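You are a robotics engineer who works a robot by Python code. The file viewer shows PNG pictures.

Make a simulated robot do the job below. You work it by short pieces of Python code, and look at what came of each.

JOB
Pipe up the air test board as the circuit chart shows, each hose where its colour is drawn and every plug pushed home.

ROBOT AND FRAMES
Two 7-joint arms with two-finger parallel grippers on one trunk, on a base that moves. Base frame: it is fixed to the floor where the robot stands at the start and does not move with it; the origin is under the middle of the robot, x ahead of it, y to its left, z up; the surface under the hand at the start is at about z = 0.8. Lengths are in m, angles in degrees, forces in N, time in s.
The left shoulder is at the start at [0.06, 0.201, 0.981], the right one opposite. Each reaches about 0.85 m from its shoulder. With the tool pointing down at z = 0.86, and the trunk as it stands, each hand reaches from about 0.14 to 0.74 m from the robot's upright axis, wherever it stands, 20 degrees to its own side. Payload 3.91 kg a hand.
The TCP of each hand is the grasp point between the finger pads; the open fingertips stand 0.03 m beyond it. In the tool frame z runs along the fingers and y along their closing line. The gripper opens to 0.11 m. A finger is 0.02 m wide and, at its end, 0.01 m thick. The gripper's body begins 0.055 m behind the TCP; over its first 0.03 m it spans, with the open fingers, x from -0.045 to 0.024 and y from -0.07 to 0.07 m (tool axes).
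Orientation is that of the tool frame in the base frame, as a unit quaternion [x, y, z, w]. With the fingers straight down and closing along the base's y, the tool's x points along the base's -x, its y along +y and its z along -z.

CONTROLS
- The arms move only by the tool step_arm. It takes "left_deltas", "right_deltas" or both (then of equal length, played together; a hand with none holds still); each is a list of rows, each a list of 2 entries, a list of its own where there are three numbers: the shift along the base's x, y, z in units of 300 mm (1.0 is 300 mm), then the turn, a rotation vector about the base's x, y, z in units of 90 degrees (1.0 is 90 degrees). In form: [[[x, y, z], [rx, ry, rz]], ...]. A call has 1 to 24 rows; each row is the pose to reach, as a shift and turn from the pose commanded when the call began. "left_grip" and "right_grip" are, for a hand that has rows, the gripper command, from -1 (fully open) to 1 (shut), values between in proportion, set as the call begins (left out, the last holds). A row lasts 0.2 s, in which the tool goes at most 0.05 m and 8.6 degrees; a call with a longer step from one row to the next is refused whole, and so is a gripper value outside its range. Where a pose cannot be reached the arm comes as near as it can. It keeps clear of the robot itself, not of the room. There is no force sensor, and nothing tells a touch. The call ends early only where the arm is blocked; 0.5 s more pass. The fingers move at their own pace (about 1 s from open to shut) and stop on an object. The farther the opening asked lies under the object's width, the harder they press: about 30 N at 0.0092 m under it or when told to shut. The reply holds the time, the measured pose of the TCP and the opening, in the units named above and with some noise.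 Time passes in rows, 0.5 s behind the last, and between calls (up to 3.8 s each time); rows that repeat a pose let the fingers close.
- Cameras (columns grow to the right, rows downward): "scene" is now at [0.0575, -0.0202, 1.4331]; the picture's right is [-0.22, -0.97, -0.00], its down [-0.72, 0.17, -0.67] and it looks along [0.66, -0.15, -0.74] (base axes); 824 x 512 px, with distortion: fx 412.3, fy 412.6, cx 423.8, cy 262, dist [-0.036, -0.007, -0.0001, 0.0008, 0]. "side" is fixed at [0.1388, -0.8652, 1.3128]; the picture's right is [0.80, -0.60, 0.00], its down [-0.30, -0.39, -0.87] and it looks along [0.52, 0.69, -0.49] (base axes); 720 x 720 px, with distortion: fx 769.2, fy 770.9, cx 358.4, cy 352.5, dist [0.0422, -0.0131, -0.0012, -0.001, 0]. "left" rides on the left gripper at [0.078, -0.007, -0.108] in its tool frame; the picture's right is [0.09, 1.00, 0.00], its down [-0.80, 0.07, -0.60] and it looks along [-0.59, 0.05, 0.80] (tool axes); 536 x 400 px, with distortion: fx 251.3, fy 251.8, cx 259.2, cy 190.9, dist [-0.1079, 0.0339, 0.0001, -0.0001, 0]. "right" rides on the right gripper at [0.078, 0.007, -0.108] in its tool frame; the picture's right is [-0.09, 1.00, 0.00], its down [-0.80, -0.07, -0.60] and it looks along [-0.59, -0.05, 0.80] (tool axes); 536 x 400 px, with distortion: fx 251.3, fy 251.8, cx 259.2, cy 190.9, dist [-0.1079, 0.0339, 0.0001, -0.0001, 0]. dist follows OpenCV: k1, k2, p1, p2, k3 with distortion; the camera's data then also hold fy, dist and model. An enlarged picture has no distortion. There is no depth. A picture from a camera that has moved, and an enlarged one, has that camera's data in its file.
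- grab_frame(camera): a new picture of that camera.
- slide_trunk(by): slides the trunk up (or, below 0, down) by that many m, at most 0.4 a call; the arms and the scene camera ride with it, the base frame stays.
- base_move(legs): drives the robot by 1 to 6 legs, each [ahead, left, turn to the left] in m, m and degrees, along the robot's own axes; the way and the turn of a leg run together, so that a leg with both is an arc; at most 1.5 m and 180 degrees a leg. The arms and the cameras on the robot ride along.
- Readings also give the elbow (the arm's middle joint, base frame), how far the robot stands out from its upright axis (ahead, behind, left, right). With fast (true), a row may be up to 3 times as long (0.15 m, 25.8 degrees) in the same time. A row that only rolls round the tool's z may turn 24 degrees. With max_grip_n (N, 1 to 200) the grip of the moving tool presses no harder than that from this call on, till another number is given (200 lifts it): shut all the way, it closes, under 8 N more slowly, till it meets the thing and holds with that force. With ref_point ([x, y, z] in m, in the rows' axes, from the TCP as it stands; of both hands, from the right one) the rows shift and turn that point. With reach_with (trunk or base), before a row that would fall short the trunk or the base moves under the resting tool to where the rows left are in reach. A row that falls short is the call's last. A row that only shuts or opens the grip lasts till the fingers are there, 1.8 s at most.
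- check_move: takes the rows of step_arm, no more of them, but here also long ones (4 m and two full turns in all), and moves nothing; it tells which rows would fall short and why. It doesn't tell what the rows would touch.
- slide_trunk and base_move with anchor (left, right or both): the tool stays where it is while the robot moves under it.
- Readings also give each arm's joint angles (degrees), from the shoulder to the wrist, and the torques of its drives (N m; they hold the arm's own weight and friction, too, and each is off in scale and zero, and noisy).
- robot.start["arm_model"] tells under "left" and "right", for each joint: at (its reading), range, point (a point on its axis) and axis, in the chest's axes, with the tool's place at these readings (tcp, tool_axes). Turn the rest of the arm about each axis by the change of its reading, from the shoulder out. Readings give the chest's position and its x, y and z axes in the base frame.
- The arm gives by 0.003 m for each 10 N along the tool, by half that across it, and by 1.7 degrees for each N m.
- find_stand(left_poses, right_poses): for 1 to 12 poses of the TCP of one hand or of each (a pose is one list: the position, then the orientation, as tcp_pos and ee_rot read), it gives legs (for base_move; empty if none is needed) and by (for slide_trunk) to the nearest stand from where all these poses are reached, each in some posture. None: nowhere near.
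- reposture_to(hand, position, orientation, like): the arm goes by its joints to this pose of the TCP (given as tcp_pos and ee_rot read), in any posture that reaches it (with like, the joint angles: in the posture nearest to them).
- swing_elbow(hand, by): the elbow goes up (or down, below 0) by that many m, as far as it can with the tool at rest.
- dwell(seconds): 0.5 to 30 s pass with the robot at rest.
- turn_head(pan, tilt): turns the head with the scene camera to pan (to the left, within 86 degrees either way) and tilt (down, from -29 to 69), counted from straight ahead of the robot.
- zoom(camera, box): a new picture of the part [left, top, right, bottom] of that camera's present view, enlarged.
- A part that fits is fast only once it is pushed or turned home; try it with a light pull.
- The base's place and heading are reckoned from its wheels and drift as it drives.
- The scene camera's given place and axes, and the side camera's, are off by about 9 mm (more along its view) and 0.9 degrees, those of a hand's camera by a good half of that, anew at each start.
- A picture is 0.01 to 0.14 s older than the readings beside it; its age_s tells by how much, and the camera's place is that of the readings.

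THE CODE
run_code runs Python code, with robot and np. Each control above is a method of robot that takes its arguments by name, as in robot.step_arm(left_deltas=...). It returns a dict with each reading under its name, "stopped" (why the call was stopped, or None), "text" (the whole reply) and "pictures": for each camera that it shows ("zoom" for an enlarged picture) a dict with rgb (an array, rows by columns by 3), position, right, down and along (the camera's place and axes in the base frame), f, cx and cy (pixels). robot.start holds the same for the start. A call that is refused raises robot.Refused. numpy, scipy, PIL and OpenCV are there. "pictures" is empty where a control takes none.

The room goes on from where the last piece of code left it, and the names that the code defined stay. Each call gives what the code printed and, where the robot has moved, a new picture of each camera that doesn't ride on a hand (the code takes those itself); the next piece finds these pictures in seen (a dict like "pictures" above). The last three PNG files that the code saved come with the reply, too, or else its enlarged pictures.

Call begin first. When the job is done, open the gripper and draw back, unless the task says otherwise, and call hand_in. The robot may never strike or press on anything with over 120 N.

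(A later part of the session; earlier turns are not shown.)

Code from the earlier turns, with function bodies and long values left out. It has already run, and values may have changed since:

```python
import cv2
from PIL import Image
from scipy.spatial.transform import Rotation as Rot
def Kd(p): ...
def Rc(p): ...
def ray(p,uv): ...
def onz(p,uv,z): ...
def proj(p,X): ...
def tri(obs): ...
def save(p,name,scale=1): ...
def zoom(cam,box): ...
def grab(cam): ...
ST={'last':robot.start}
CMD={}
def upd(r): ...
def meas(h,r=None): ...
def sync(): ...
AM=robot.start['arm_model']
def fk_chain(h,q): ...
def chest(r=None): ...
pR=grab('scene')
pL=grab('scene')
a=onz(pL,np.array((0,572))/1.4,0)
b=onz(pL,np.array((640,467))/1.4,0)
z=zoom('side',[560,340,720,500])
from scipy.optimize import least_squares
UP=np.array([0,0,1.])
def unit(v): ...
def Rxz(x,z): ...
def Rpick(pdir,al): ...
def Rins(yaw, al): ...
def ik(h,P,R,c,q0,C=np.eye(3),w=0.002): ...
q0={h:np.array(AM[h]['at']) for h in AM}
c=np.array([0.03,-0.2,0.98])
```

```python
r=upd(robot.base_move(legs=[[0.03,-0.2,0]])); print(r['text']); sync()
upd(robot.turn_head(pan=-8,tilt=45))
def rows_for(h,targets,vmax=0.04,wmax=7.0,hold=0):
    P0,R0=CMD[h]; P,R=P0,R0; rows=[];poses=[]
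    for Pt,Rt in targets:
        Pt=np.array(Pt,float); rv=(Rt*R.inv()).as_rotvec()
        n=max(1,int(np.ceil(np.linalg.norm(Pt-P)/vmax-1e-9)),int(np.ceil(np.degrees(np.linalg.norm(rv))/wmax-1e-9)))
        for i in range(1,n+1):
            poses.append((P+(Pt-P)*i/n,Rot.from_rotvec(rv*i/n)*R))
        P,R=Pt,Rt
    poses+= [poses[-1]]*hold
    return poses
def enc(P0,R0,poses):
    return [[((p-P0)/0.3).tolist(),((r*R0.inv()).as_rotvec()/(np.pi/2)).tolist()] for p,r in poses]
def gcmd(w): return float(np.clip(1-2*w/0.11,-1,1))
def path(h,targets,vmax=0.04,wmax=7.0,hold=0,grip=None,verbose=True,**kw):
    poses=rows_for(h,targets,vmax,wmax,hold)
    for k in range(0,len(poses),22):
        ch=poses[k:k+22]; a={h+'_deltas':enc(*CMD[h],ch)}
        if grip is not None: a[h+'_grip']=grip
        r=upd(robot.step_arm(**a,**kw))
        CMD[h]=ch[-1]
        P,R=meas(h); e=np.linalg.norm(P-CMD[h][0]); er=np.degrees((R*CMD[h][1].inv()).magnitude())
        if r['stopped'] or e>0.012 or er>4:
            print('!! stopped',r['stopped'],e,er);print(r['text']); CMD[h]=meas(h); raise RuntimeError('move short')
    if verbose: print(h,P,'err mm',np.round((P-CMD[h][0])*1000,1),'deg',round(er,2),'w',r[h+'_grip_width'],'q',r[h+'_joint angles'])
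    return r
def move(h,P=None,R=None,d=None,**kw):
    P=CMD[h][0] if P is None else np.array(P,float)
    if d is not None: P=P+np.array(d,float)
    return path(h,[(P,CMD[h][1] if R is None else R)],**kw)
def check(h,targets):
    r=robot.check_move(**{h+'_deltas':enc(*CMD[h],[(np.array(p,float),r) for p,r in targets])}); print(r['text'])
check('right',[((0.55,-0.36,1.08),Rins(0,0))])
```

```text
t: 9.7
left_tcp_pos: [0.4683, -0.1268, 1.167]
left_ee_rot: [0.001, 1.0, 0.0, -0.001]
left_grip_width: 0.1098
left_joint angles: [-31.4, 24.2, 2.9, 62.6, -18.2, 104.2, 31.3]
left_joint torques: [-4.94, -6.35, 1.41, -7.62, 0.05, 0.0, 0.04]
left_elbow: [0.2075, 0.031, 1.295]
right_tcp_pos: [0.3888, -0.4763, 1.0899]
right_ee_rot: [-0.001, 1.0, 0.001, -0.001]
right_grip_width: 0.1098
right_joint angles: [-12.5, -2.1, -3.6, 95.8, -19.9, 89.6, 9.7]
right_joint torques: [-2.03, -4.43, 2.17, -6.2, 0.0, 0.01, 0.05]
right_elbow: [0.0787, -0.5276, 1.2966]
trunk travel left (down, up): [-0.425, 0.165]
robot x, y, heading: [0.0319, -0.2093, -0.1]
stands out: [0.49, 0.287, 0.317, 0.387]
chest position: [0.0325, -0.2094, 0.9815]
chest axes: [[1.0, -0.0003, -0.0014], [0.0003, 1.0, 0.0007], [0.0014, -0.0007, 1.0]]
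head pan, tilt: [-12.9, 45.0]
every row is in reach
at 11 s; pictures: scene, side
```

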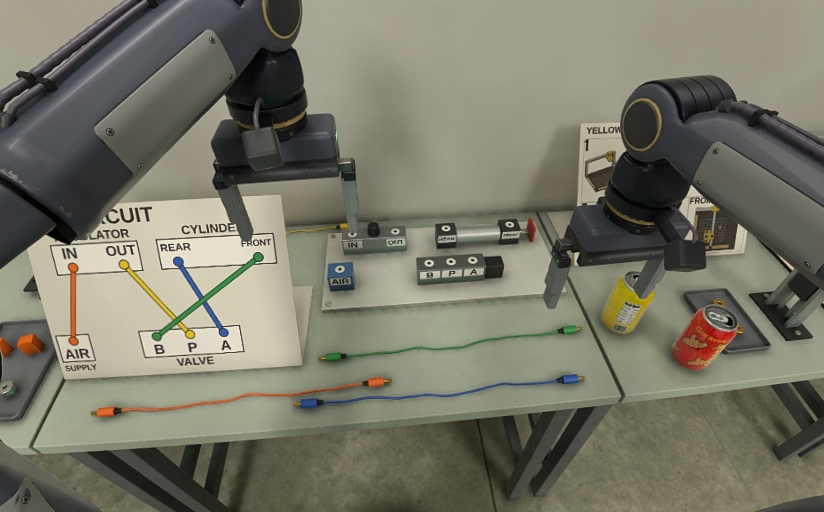

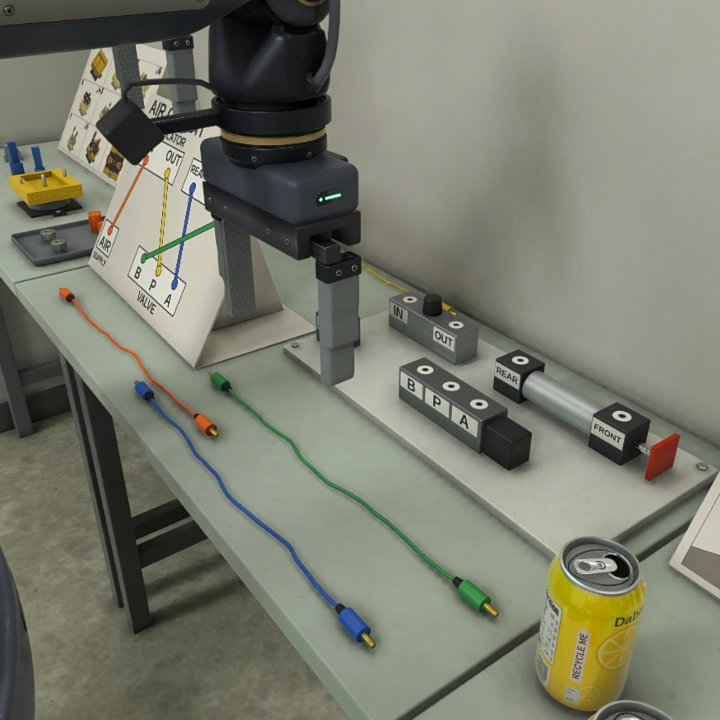

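```python
move('left',(0.40,0.06,1.18))
PORT={'AIR':np.array([0.6633,-0.1283,0.857]),'IN':np.array([0.7616,-0.1548,0.857]),'OUT':np.array([0.764,-0.2445,0.857]),'B':np.array([0.6635,-0.3,0.857]),'P':np.array([0.6608,-0.3457,0.857]),'A':np.array([0.66,-0.39,0.857]),'REAR':np.array([0.7631,-0.3555,0.857]),'FRONT':np.array([0.76,-0.495,0.857])}
VIEWS=[]
def shot(cam,n=3):
    ps=[grab(cam) for _ in range(n)]
    p=dict(ps[-1])
    for k in('position','right','down','along'): p[k]=np.mean([q[k] for q in ps],0)
    p['rgb']=np.mean([q['rgb'] for q in ps],0).round().astype(np.uint8); p['cam']=cam
    return p
move('right',(0.55,-0.36,1.05),Rins(0,0),hold=2); VIEWS.append(shot('right')); save(VIEWS[-1],'a.png',2)
move('right',(0.66,-0.33,1.0),Rins(0,0),hold=2); VIEWS.append(shot('right')); save(VIEWS[-1],'b.png',2)
move('right',(0.62,-0.33,0.97),Rins(0,30),hold=2); VIEWS.append(shot('right')); save(VIEWS[-1],'c.png',2)
print([grab('right')['position'] for _ in range(3)])
```

```text
left [0.4012 0.0605 1.1806] err mm [1.2 0.5 0.6] deg 0.11 w 0.1098 q [-17.5, 2.1, -4.0, 75.7, -20.2, 106.1, 8.6]
right [ 0.5482 -0.3587  1.0511] err mm [-1.8  1.3  1.1] deg 0.16 w 0.1098 q [-17.6, 30.0, -0.3, 69.4, -18.9, 87.0, 19.3]
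right [ 0.6569 -0.3299  1.0012] err mm [-3.1  0.1  1.2] deg 0.26 w 0.1098 q [-15.4, 54.1, -0.9, 38.4, -18.6, 92.8, 14.8]
right [ 0.6174 -0.3314  0.9704] err mm [-2.6 -1.4  0.4] deg 0.25 w 0.1098 q [-23.4, 31.2, -8.6, 89.6, -34.3, 39.4, 34.7]
[array([ 0.4963, -0.3224,  1.0253]), array([ 0.4963, -0.3224,  1.0253]), array([ 0.4963, -0.3224,  1.0253])]
at 18 s; pictures: scene, side, a.png, b.png, c.png
```

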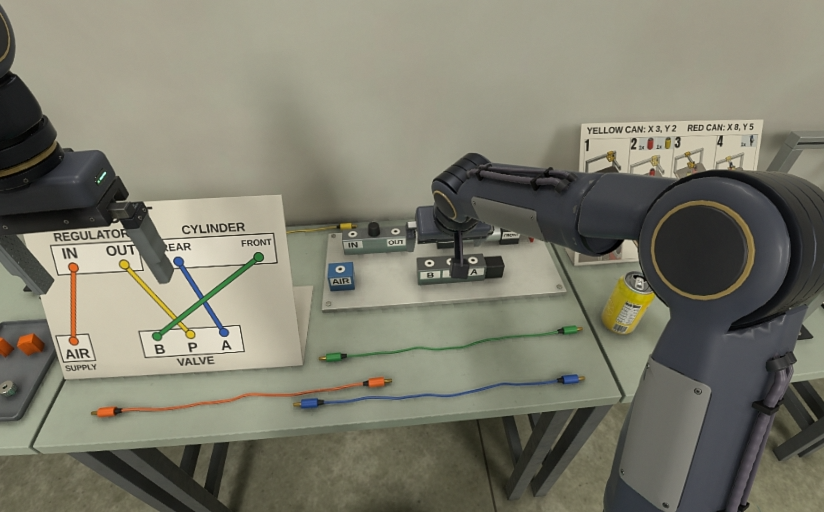

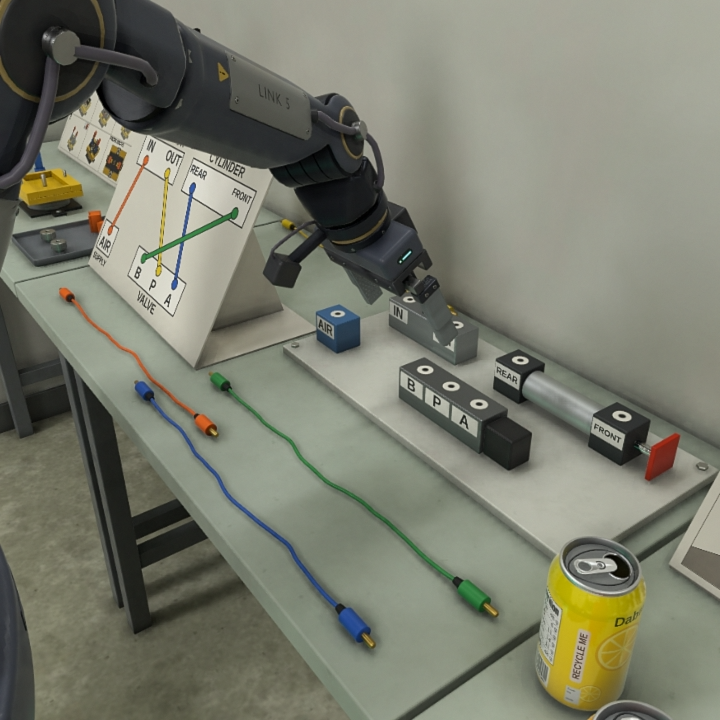

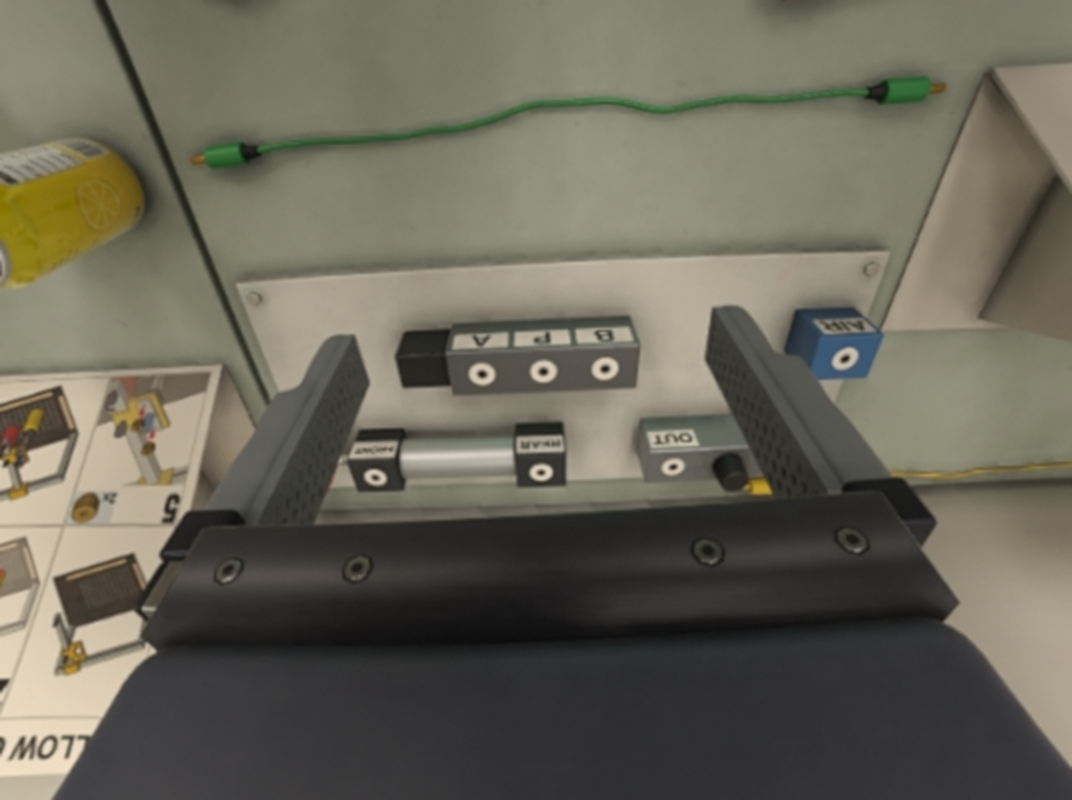

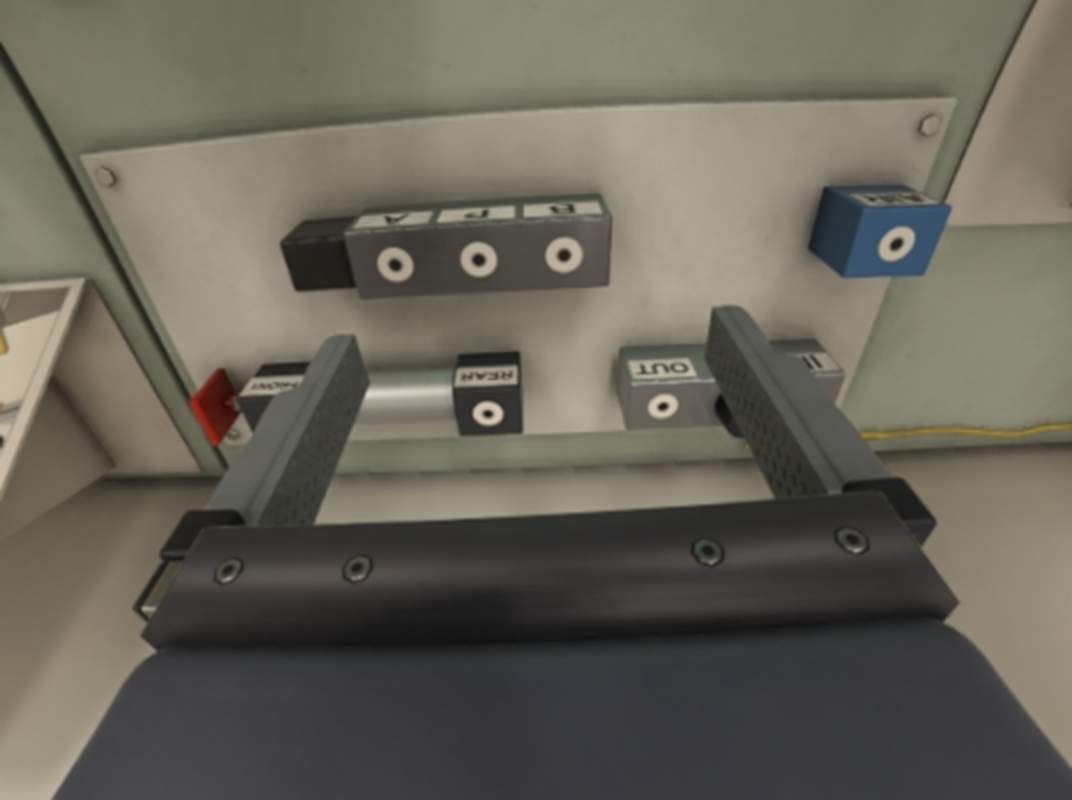

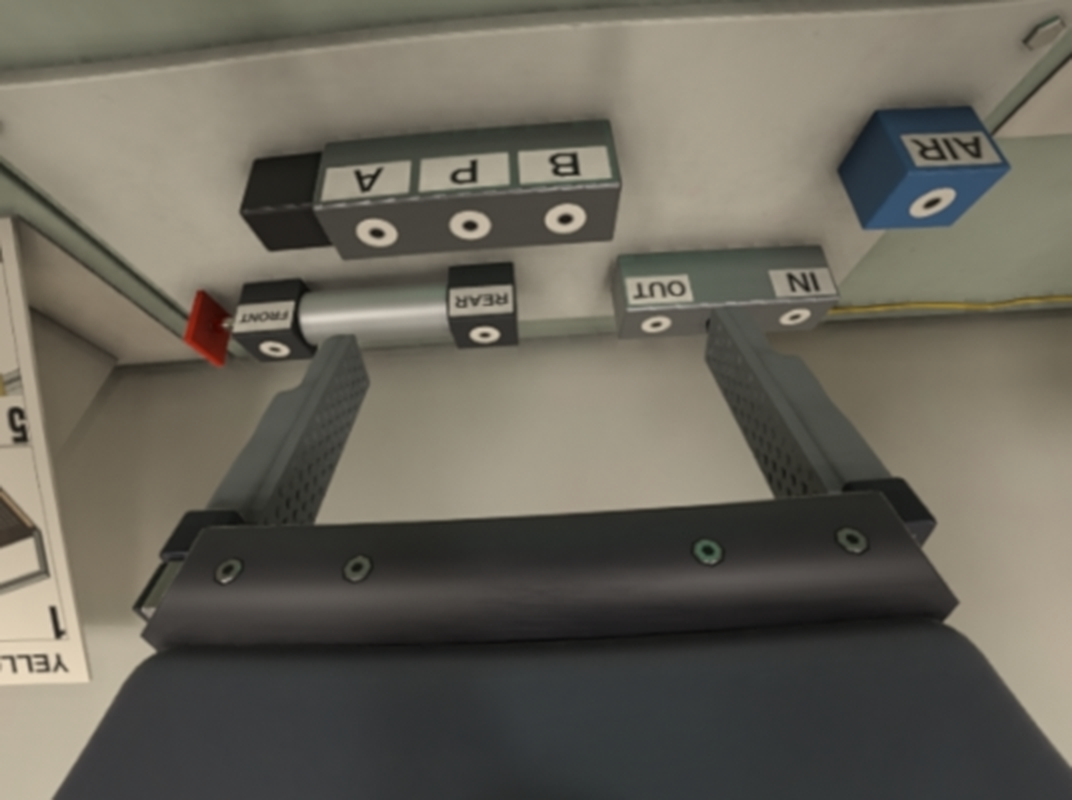

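```python
for i in range(4):
    r=upd(robot.dwell(seconds=0.5)); print(r['right_tcp_pos'],r['right_ee_rot'],r['chest position'],grab('right')['position'])
def shot(cam,n=1):
    p=dict(grab(cam)); p['cam']=cam
    if cam in('left','right'): p['tcp']=meas(cam); p['cmd']=CMD[cam]
    return p
for P,yaw,al in [((0.68,-0.30,0.98),45,15),((0.70,-0.30,1.0),85,10),((0.70,-0.24,0.97),30,20),((0.70,-0.36,0.98),-40,10),((0.70,-0.40,1.0),-75,5),((0.72,-0.33,0.95),0,20),((0.66,-0.40,0.94),10,35),((0.70,-0.2,0.96),10,15)]:
    move('right',P,Rins(yaw,al),hold=3); VIEWS.append(shot('right'))
save(np.vstack([np.hstack([v['rgb'] for v in VIEWS[3:6]]),np.hstack([v['rgb'] for v in VIEWS[6:9]]),np.hstack([v['rgb'] for v in VIEWS[8:11]])]),'a.png')
```

```text
[0.6173, -0.3314, 0.9704] [0.0, 0.966, 0.002, 0.257] [0.033, -0.2082, 0.981] [ 0.4963 -0.3223  1.0256]
[0.6174, -0.3313, 0.9704] [0.001, 0.966, 0.001, 0.257] [0.033, -0.2082, 0.981] [ 0.4958 -0.322   1.0265]
[0.6174, -0.3313, 0.9704] [0.001, 0.966, 0.001, 0.257] [0.033, -0.2082, 0.981] [ 0.4958 -0.322   1.0265]
[0.6174, -0.3313, 0.9704] [0.001, 0.966, 0.001, 0.257] [0.033, -0.2082, 0.981] [ 0.4958 -0.322   1.0265]
right [ 0.678  -0.2993  0.9802] err mm [-2.   0.7  0.2] deg 0.34 w 0.1098 q [-8.6, 49.6, 12.2, 51.9, -22.1, 72.2, -25.3]
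right [ 0.6977 -0.2985  1.001 ] err mm [-2.3  1.5  1. ] deg 0.3 w 0.1098 q [-11.8, 67.0, 16.6, 13.9, -25.8, 101.2, -71.2]
right [ 0.6975 -0.2389  0.9706] err mm [-2.5  1.1  0.6] deg 0.27 w 0.1098 q [-16.2, 54.0, 7.4, 49.6, -23.0, 64.7, -5.6]
right [ 0.6974 -0.3613  0.979 ] err mm [-2.6 -1.3 -1. ] deg 0.43 w 0.1098 q [-16.1, 56.5, -8.8, 37.8, -20.1, 83.6, 52.2]
right [ 0.6985 -0.3999  0.9999] err mm [-1.5  0.1 -0.1] deg 0.44 w 0.1098 q [-11.5, 63.3, -12.1, 18.0, -14.2, 100.3, 78.5]
right [ 0.7172 -0.3292  0.9496] err mm [-2.8  0.8 -0.4] deg 0.12 w 0.1098 q [-14.1, 52.5, -2.0, 52.4, -24.7, 61.1, 19.0]
right [ 0.6584 -0.4019  0.9385] err mm [-1.6 -1.9 -1.5] deg 0.12 w 0.1098 q [-4.4, 33.0, -0.6, 88.1, -28.7, 27.3, 9.6]
right [ 0.6972 -0.1997  0.9596] err mm [-2.8  0.3 -0.4] deg 0.4 w 0.1098 q [-23.7, 62.4, 2.0, 38.3, -24.5, 73.9, 17.9]
at 38 s; pictures: scene, side, a.png
```

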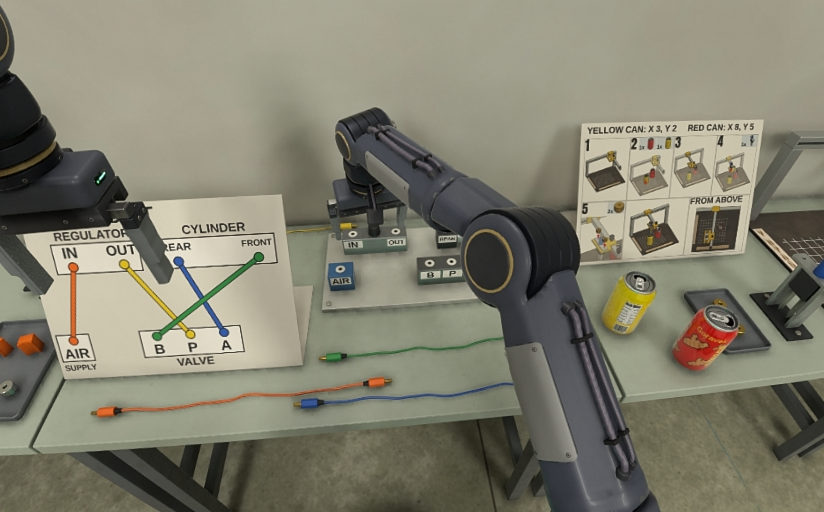

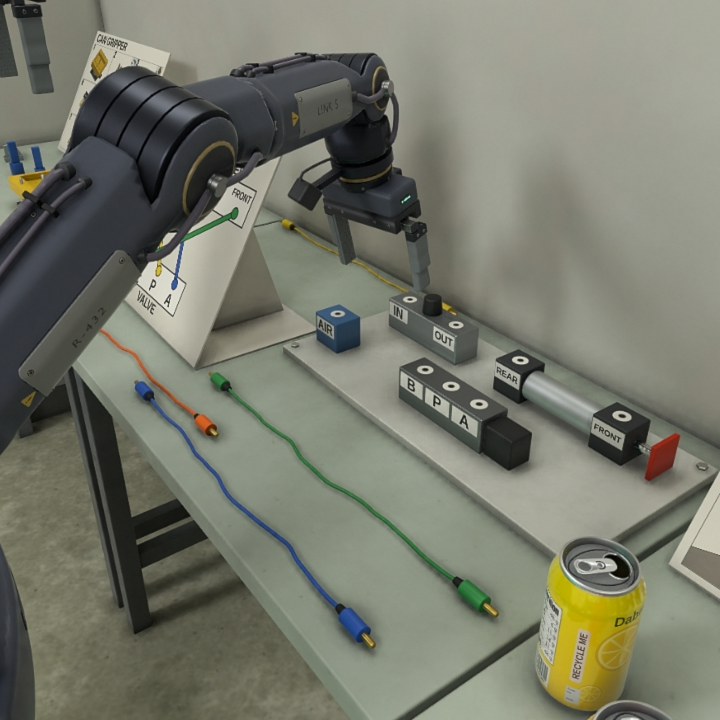

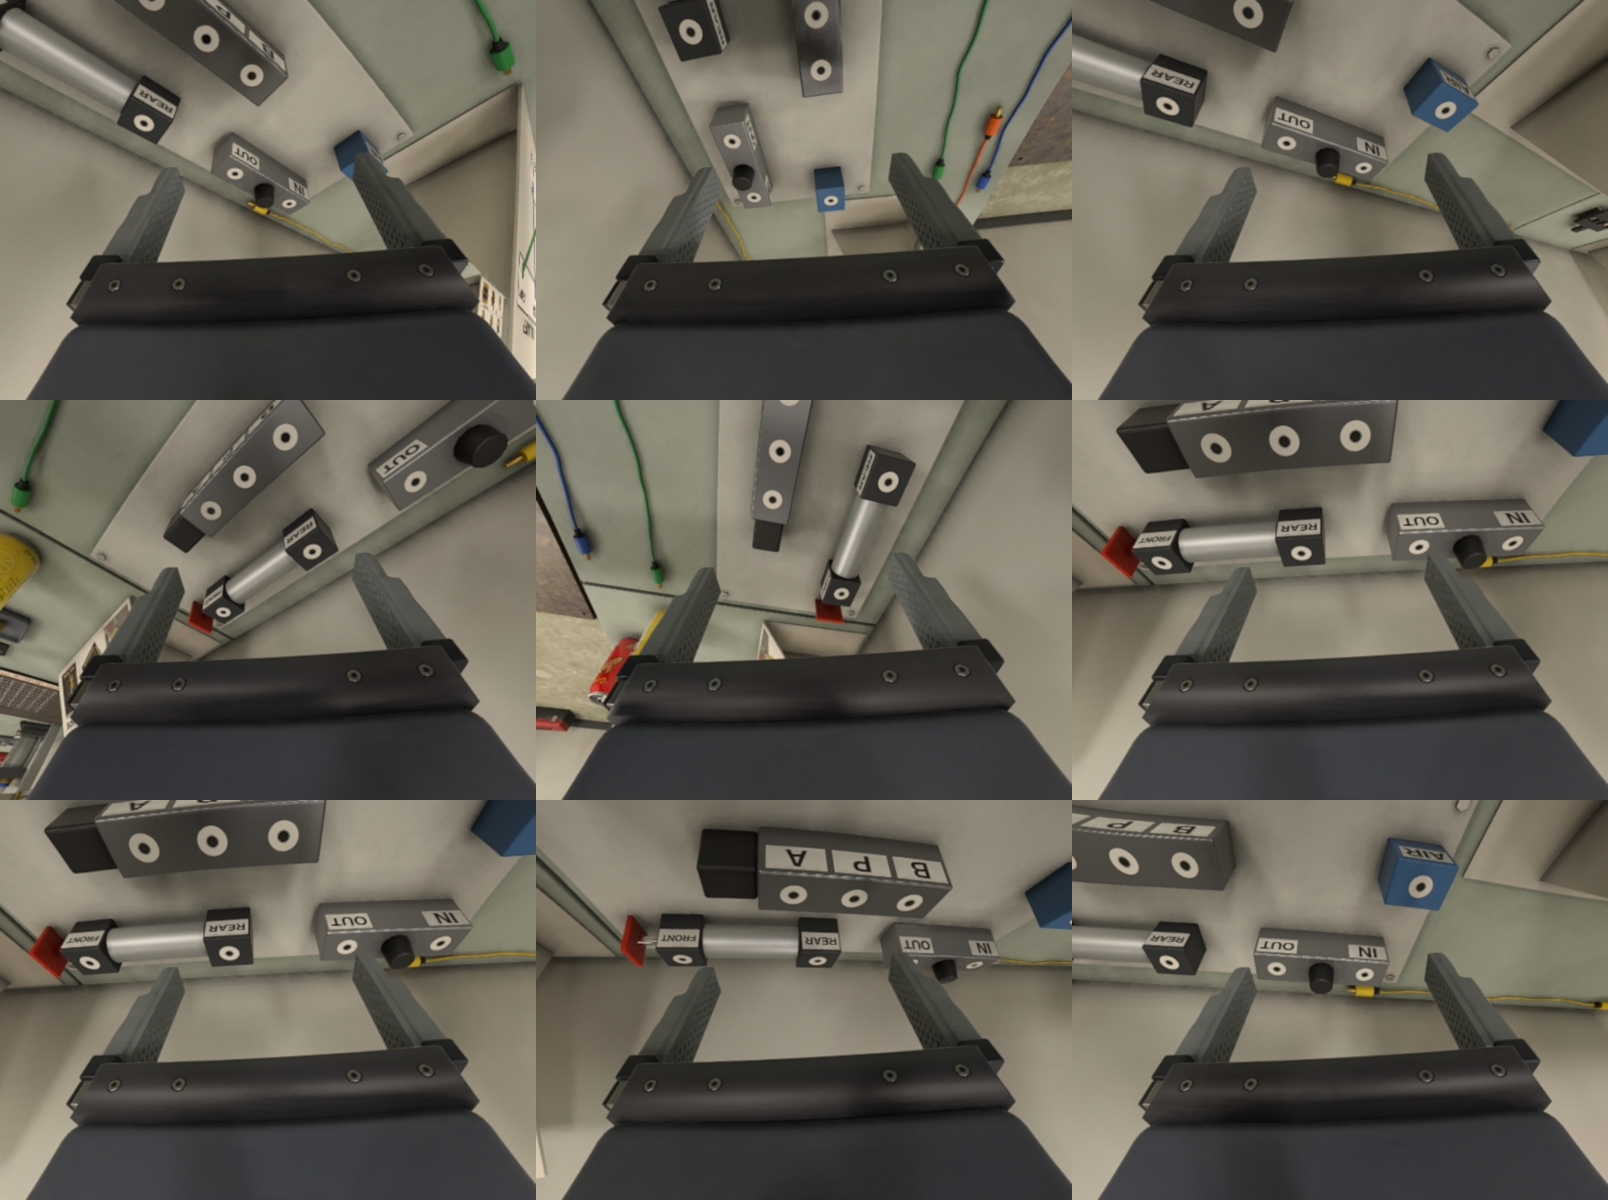

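```python
def find_rings(rgb,up=4,minA=4,maxA=3000):
    g=cv2.cvtColor(rgb,cv2.COLOR_RGB2GRAY).astype(np.float32)
    G=cv2.resize(g,None,fx=up,fy=up,interpolation=cv2.INTER_CUBIC)
    out=[]
    for th in (110,125,140,155):
        m=(G>th).astype(np.uint8)
        cs,hi=cv2.findContours(m,cv2.RETR_CCOMP,cv2.CHAIN_APPROX_NONE)
        if hi is None: continue
        for i,c_ in enumerate(cs):
            if hi[0][i][3]<0 or len(c_)<8: continue
            par=cs[hi[0][i][3]]
            a=cv2.contourArea(c_);A=cv2.contourArea(par)
            if A<minA*up*up*4 or A>maxA*up*up or not 0.05<a/A<0.5: continue
            e=cv2.fitEllipse(par);ei=cv2.fitEllipse(c_)
            if abs(np.pi*e[1][0]*e[1][1]/4/A-1)>0.03: continue
            if np.linalg.norm(np.subtract(e[0],ei[0]))>0.08*max(e[1]): continue
            cc=((np.array(e[0])+np.array(ei[0]))/2+0.5)/up-0.5
            out.append((cc,max(e[1])/up))
    res=[]
    for cc,s in out:
        for r_ in res:
            if np.linalg.norm(r_[0][0]-cc)<2: r_[0].append(cc);r_[1].append(s);break
        else: res.append([[cc],[s]])
    return [(np.median(a,0),np.median(b)) for a,b in res]
OBS=[]
for vi,v in enumerate(VIEWS):
    rs=find_rings(v['rgb']); row=[]
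    for n,X in PORT.items():
        uv=proj(v,X)[0]
        if not rs: continue
        d=[np.linalg.norm(c_-uv) for c_,s in rs]; j=int(np.argmin(d))
        if d[j]<22: OBS.append((vi,n,rs[j][0])); row.append((n,np.round(rs[j][0]-uv,1).tolist()))
    print(vi,row)
```

```text
0 [('AIR', [-3.7, 16.1]), ('OUT', [-3.4, 12.8]), ('B', [-5.9, 13.1]), ('P', [-4.6, 13.7]), ('A', [-4.1, 13.3]), ('REAR', [-2.7, 11.5]), ('FRONT', [-3.1, 10.4])]
1 [('OUT', [-4.7, 18.0]), ('B', [-7.5, 19.6]), ('P', [-4.9, 20.7]), ('A', [-3.7, 19.7]), ('REAR', [-2.7, 15.8])]
2 [('IN', [-6.6, 16.0]), ('OUT', [-4.7, 13.8]), ('B', [-8.0, 18.3]), ('P', [-4.2, 19.2]), ('A', [-2.0, 18.3]), ('REAR', [-1.5, 12.3]), ('FRONT', [0.0, 11.0])]
3 [('IN', [-9.9, 13.0]), ('OUT', [-9.4, 12.1]), ('B', [-13.5, 11.6]), ('P', [-14.5, 15.8]), ('REAR', [-8.5, 13.6])]
4 [('AIR', [-8.6, 5.4]), ('IN', [-12.3, 6.0]), ('OUT', [-11.6, 4.1]), ('B', [-8.2, -1.1]), ('P', [-11.0, -1.1]), ('REAR', [-13.7, 2.8])]
5 [('IN', [-8.8, 18.4]), ('OUT', [-7.1, 17.4]), ('REAR', [-3.0, 18.9])]
6 [('FRONT', [4.5, 15.5])]
7 [('FRONT', [10.3, 16.5])]
8 [('REAR', [-2.8, 19.8]), ('FRONT', [1.2, 17.2])]
9 [('IN', [-14.2, 13.7]), ('REAR', [-8.5, 12.4]), ('FRONT', [-6.0, 12.4])]
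10 [('OUT', [-1.6, 20.0]), ('REAR', [2.9, 18.1])]
at 38 s; pictures: none, as the robot has not moved
```

```python
CAL={'right':np.zeros(6),'left':np.zeros(6),'side':np.zeros(6),'scene':np.zeros(6)}
def corr(p,x=None,cam=None):
    x=CAL[cam or p['cam']] if x is None else x
    R=Rc(p); q=dict(p); q['position']=np.array(p['position'])+R@x[:3]
    R2=R@Rot.from_rotvec(x[3:]).as_matrix(); q['right'],q['down'],q['along']=R2.T
    return q
names=list(PORT)
RINGS=[find_rings(v['rgb']) for v in VIEWS]
def ba():
    def f(x):
        cs=[corr(v,x[:6]) for v in VIEWS]; X=x[6:].reshape(-1,3)
        return np.r_[np.concatenate([proj(cs[vi],X[names.index(n)])[0]-uv for vi,n,uv in OBS]),x[:3]/0.02,x[3:6]/0.03]
    s=least_squares(f,np.r_[CAL['right'],np.array([PORT[n] for n in names]).ravel()],loss='soft_l1',x_scale=0.01)
    CAL['right']=s.x[:6]
    for i,n in enumerate(names): PORT[n]=s.x[6+3*i:9+3*i]
    print(len(OBS),'rms',np.sqrt(np.mean(s.fun[:-6]**2)),s.x[:3]*1000,np.degrees(s.x[3:6])); return s
for it in range(3):
    s=ba(); OBS=[]
    for vi,v in enumerate(VIEWS):
        for n,X in PORT.items():
            uv=proj(corr(v),X)[0]; d=[np.linalg.norm(c_-uv) for c_,s_ in RINGS[vi]]; j=int(np.argmin(d))
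            if d[j]<6: OBS.append((vi,n,RINGS[vi][j][0]))
s=ba()
for n in names: print(n,PORT[n])
for vi in range(len(VIEWS)):
    print(vi,[np.round(s.fun[2*k:2*k+2],1).tolist() for k,o in enumerate(OBS) if o[0]==vi])
```

```text
42 rms 0.32962115044669676 [-4.3197 -6.8821 -2.7046] [ 0.4326 -0.1225 -0.0222]
66 rms 0.43626628266484285 [-3.1198 -7.2027 -2.1498] [ 0.3949 -0.3093 -0.0442]
66 rms 0.4362662815555698 [-3.1198 -7.2027 -2.1498] [ 0.3949 -0.3093 -0.0442]
66 rms 0.4362662815555698 [-3.1198 -7.2027 -2.1498] [ 0.3949 -0.3093 -0.0442]
AIR [ 0.6797 -0.1322  0.8559]
IN [ 0.7842 -0.1581  0.8549]
OUT [ 0.781  -0.2523  0.8552]
B [ 0.6742 -0.3119  0.8549]
P [ 0.6728 -0.357   0.8548]
A [ 0.6715 -0.4023  0.8542]
REAR [ 0.7781 -0.3653  0.8542]
FRONT [ 0.7735 -0.5109  0.8537]
0 [[0.4, 0.0], [0.4, -0.1], [0.6, -0.2], [0.5, -0.2], [0.4, -0.3], [0.4, -0.1], [0.1, -0.2]]
1 [[0.3, -0.3], [0.5, -0.2], [0.3, -0.1], [0.2, -0.0], [0.1, 0.1], [0.5, 0.0]]
2 [[-0.6, 0.2], [-0.5, -0.1], [-0.4, 0.2], [-0.8, -0.1], [-0.9, -0.1], [-1.1, -0.3], [-0.6, -0.0], [-0.9, -0.1]]
3 [[-0.4, -0.2], [-0.3, -0.1], [-0.6, -0.4], [-0.7, -0.5], [-0.5, -0.4]]
4 [[-0.1, 0.6], [-0.2, 0.3], [-0.1, 0.3], [-0.3, 0.1], [-0.4, 0.2], [-0.4, 0.0]]
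5 [[-0.8, -0.0], [-0.5, -0.2], [-0.5, -0.1], [-1.0, -0.3], [-0.3, -0.1]]
6 [[-0.5, -0.1], [0.0, 0.2], [0.1, 0.2], [0.2, 0.3], [0.2, -0.1], [0.3, 0.1]]
7 [[-0.7, 0.8], [-0.3, 0.8], [-0.8, 0.3], [-0.2, 0.1]]
8 [[0.1, 0.1], [0.4, 0.4], [0.4, 0.4], [0.3, 0.4], [0.3, 0.3], [0.4, 0.2], [0.3, 0.1]]
9 [[0.6, 0.5], [1.1, 0.4], [1.1, 0.3], [0.6, -0.2], [0.7, 0.4], [0.2, 0.0]]
10 [[0.3, -0.5], [0.5, -0.5], [0.4, -0.4], [0.6, -0.7], [0.5, -0.7], [0.6, -0.4]]
at 38 s; pictures: none, as the robot has not moved
```

```python
from PIL import ImageDraw
def zshot(cam,box):
    p=dict(zoom(cam,box)); p['cam']=cam; p['dist']=None
    if cam in('left','right'): p['tcp']=meas(cam)
    return p
def mark(p,pts,col=(255,0,0),r=3,lines=None,img=None):
    im=img or Image.fromarray(p['rgb']); d=ImageDraw.Draw(im); pc=corr(p)
    if pts is not None and len(pts):
        for u,v in proj(pc,np.array(pts)): d.line([u-r,v,u+r,v],fill=col);d.line([u,v-r,u,v+r],fill=col)
    for L in lines or []:
        d.line([tuple(a) for a in proj(pc,np.array(L))],fill=col)
    return im
def T2W(h,pts,pose=None):
    P,R=pose or meas(h); return R.apply(pts)+P
w=0.0549
fl=[[(0.01,s*w,-0.04),(0.01,s*w,0.03),(-0.01,s*w,0.03),(-0.01,s*w,-0.04)] for s in(1,-1)]+[[(0.01,s*w,0.03),(0.01,s*(w+0.01),0.03),(0.01,s*(w+0.01),0.0)] for s in(1,-1)]
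za=zshot('right',[110,150,230,240]); zb=zshot('right',[320,140,440,230])
ims=[np.array(mark(z,None,lines=[T2W('right',np.array(l)) for l in fl])) for z in(za,zb)]
save(np.hstack(ims),'a.png',1.5)
print(za['rgb'].shape)
move('right',(0.50,-0.36,1.08),Rins(0,0),hold=3)
sdp=shot('side'); scp=shot('scene')
for p_ in (sdp,scp):
    print([(np.round(c_,1).tolist()) for c_,s_ in find_rings(p_['rgb'])])
    print(np.round(proj(p_,np.array(list(PORT.values()))),1).tolist())
```

```text
(396, 536, 3)
right [ 0.4964 -0.3599  1.0808] err mm [-3.6  0.1  0.8] deg 0.41 w 0.1098 q [-20.6, 21.1, -0.1, 77.2, -18.8, 88.9, 22.4]
[[621.6, 415.6], [478.7, 403.7], [450.7, 385.8], [424.8, 369.3], [519.9, 359.8], [455.7, 324.4], [337.3, 313.3], [409.5, 299.0]]
[[350.6, 312.2], [423.1, 299.0], [469.7, 324.9], [439.3, 370.1], [465.7, 387.1], [494.3, 406.0], [535.3, 361.8], [639.3, 419.9]]
[[4.8, 386.5], [339.7, 268.6], [428.9, 262.6], [450.8, 261.1], [472.5, 259.7], [352.2, 233.5], [395.1, 230.8], [509.5, 224.0]]
[[338.7, 265.9], [351.1, 230.8], [394.7, 227.7], [429.0, 259.3], [451.3, 257.7], [473.3, 256.2], [446.1, 224.3], [510.7, 220.0]]
at 40 s; pictures: scene, side, a.png
```

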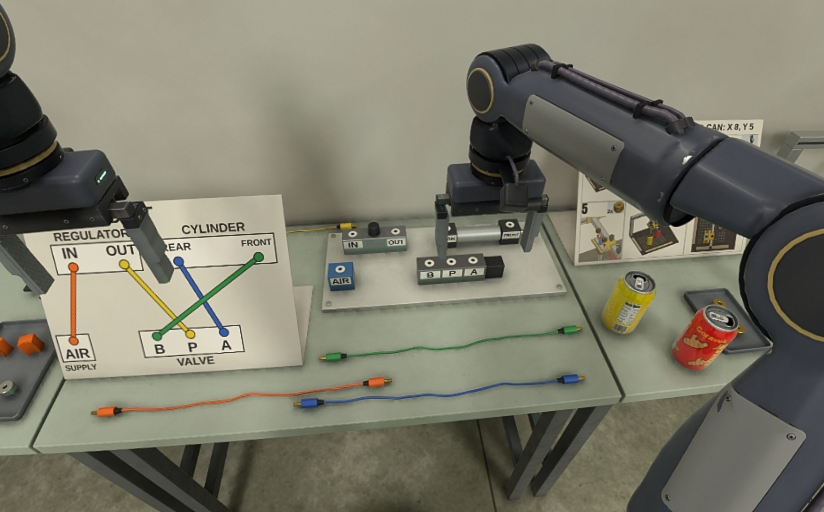

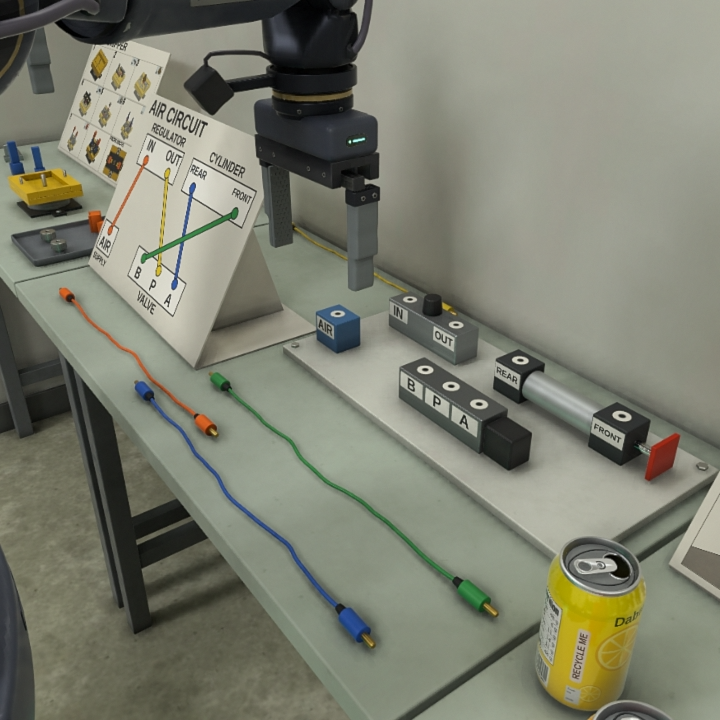

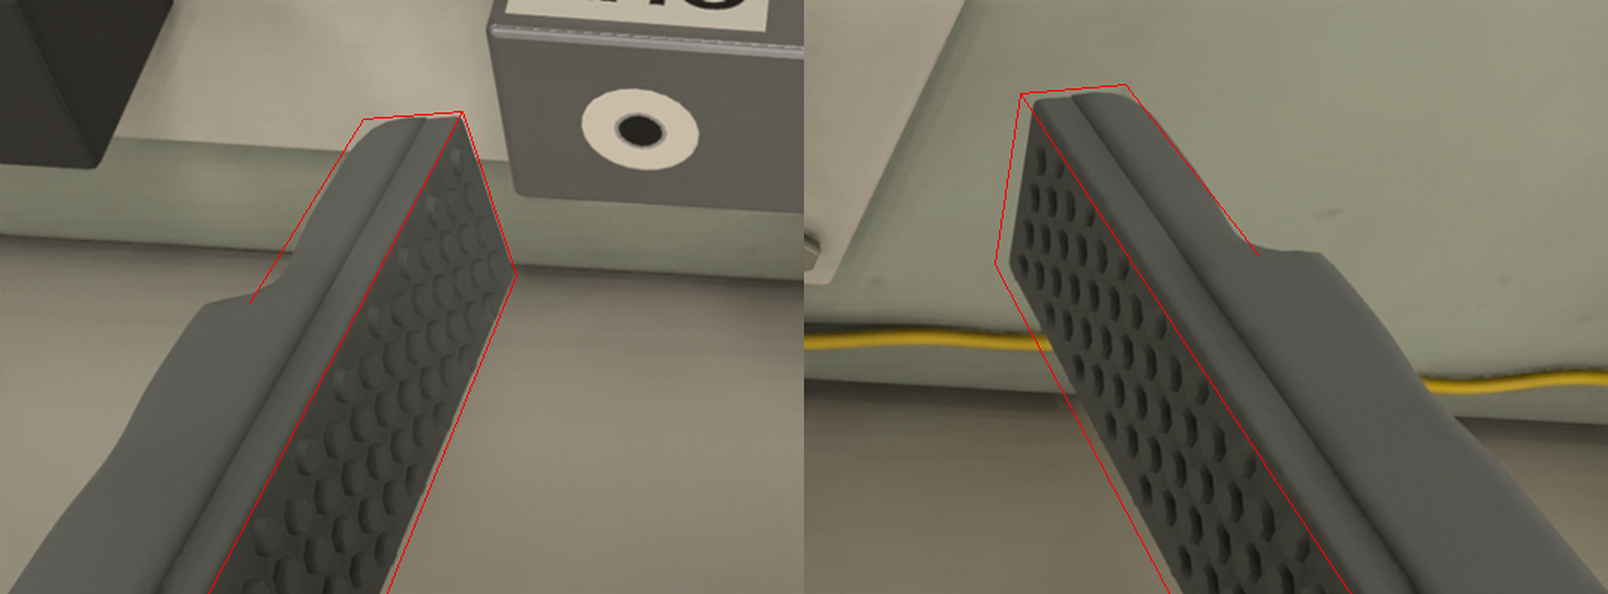

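```python
SIDEUV={'FRONT':(621.6,415.6),'A':(478.7,403.7),'P':(450.7,385.8),'B':(424.8,369.3),'REAR':(519.9,359.8),'OUT':(455.7,324.4),'AIR':(337.3,313.3),'IN':(409.5,299.0)}
SCUV={'AIR':(339.7,268.6),'B':(428.9,262.6),'P':(450.8,261.1),'A':(472.5,259.7),'IN':(352.2,233.5),'OUT':(395.1,230.8),'FRONT':(509.5,224.0)}
def fitcam(p,pairs,sp=0.015,sr=0.02):
    X=np.array([a for a,b in pairs]);U=np.array([b for a,b in pairs])
    s=least_squares(lambda x:np.r_[((proj(corr(p,x),X)-U)/0.3).ravel(),x[:3]/sp,x[3:]/sr],np.zeros(6),x_scale=0.01)
    CAL[p['cam']]=s.x; print(p['cam'],s.x[:3]*1000,np.degrees(s.x[3:]),np.round(s.fun[:-6]*0.3,1))
fitcam(sdp,[(PORT[n],uv) for n,uv in SIDEUV.items()])
fitcam(scp,[(PORT[n],uv) for n,uv in SCUV.items()])
z=zshot('side',[260,190,400,330]); save(np.array(mark(z,None,lines=[T2W('right',np.array(l)) for l in fl])),'a.png')
for n,a,b in [('gL',(331,357),(220,381)),('gR',(570,330),(473,595)),('bL',(308,403),(144,390)),('bR',(570,379),(354,625)),('oL',(105,412),(66,295)),('oR',(376,382),(205,424)),('yR',(345,226),(447,307))]:
    print(n,*tri([(corr(scp),a),(corr(sdp),b)]))
```

```text
side [12.6234  1.9494 -8.201 ] [0.141  0.2352 0.7561] [ 0.1  0.   0.1  0.2 -0.  -0.1 -0.  -0.1 -0.  -0.  -0.3 -0.2  0.2 -0.1  0.   0.2]
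scene [ -2.9314  -7.6587 -12.4313] [-0.0808  0.2096 -0.3849] [ 0.1 -0.1 -0.  -0.  -0.  -0.   0.   0.  -0.1  0.1 -0.   0.   0.1 -0. ]
gL [ 0.5095 -0.1102  0.8046] [np.float64(0.00032969718583323226), np.float64(0.00032969718583322603)]
gR [ 0.5077 -0.5607  0.8069] [np.float64(0.0003986676839663343), np.float64(0.000398667683966201)]
bL [ 0.4239 -0.0744  0.8072] [np.float64(0.00019781450467772218), np.float64(0.00019781450467782924)]
bR [ 0.4091 -0.5219  0.8054] [np.float64(7.672623129528064e-06), np.float64(7.672623129287316e-06)]
oL [0.4463 0.2609 0.8066] [np.float64(0.000265995865697326), np.float64(0.0002659958656975309)]
oR [ 0.4477 -0.1881  0.8077] [np.float64(0.0002865820027062377), np.float64(0.00028658200270607686)]
yR [ 0.877  -0.1365  0.8042] [np.float64(0.0021920933756012697), np.float64(0.0021920933756011535)]
at 40 s; pictures: a.png
```

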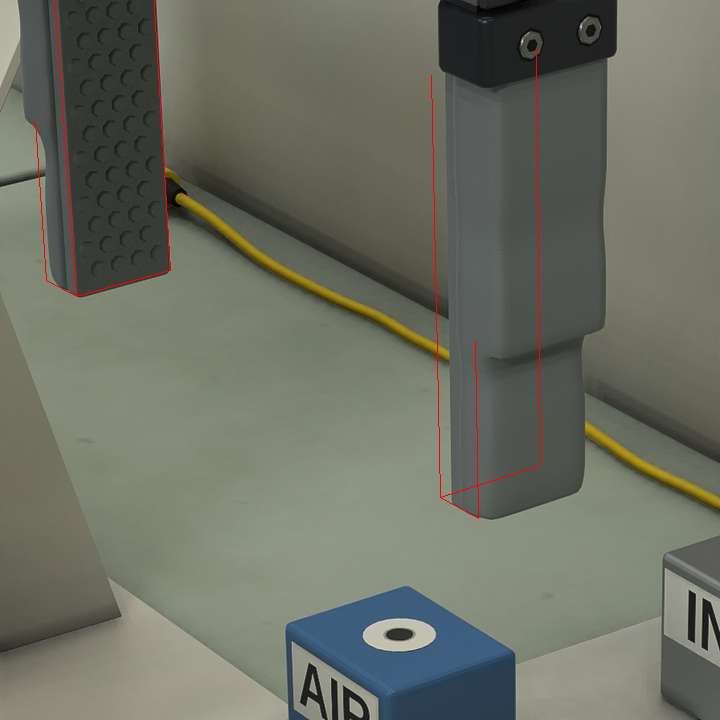

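```python
OFF={'left':np.zeros(3),'right':np.array([0.0025,0,0])}
def goto(h,P,R=None,it=2,tol=0.0004,**kw):
    P=np.array(P,float); R=CMD[h][1] if R is None else R
    move(h,P+OFF[h],R,hold=kw.pop('hold',1),verbose=False,**kw)
    for i in range(it):
        e=P-meas(h)[0]
        if np.linalg.norm(e)<tol: break
        move(h,d=e,hold=1,verbose=False)
    if it: OFF[h]=np.clip(CMD[h][0]-meas(h)[0],-0.005,0.005)
    Pm,Rm=meas(h); print(h,'at',Pm,'err',np.round((Pm-P)*1000,1),'rot err',np.round(np.degrees((Rm*R.inv()).as_rotvec()),2),'w',ST['last'][h+'_grip_width'],'q',ST['last'][h+'_joint angles'])
def zat(cam,X,half=0.03,ref=None,minpx=None):
    p=ref or shot(cam); pc=corr(p); uv=proj(pc,X)[0]; dist=(np.array(X)-pc['position'])@pc['along']
    H,W=p['rgb'].shape[:2]; hw=max(half*p['f']/dist, (minpx or W/12)); hh=hw*H/W
    u=np.clip(uv[0],hw,W-hw);v=np.clip(uv[1],hh,H-hh)
    return zshot(cam,[u-hw,v-hh,u+hw,v+hh])
check('right',[((0.424,-0.10,0.90),Rpick((0,1),35)),((0.424,-0.10,0.826),Rpick((0,1),35))])
goto('right',(0.424,-0.10,0.89),Rpick((0,1),35),grip=gcmd(0.032))
v1=shot('right');save(v1,'a.png',2)
zb1=zat('right',(0.424,-0.074,0.807),0.04); save(zb1,'b.png',1.5)
zb2=zat('side',(0.424,-0.074,0.807),0.04); save(zb2,'c.png')
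```

```text
every row is in reach
right at [ 0.4232 -0.1003  0.8885] err [-0.8 -0.3 -1.5] rot err [-0.06  0.14  0.07] w 0.032 q [-8.8, 42.5, 18.0, 112.4, 58.1, 24.0, 57.5]
at 45 s; pictures: scene, side, a.png, b.png, c.png
```

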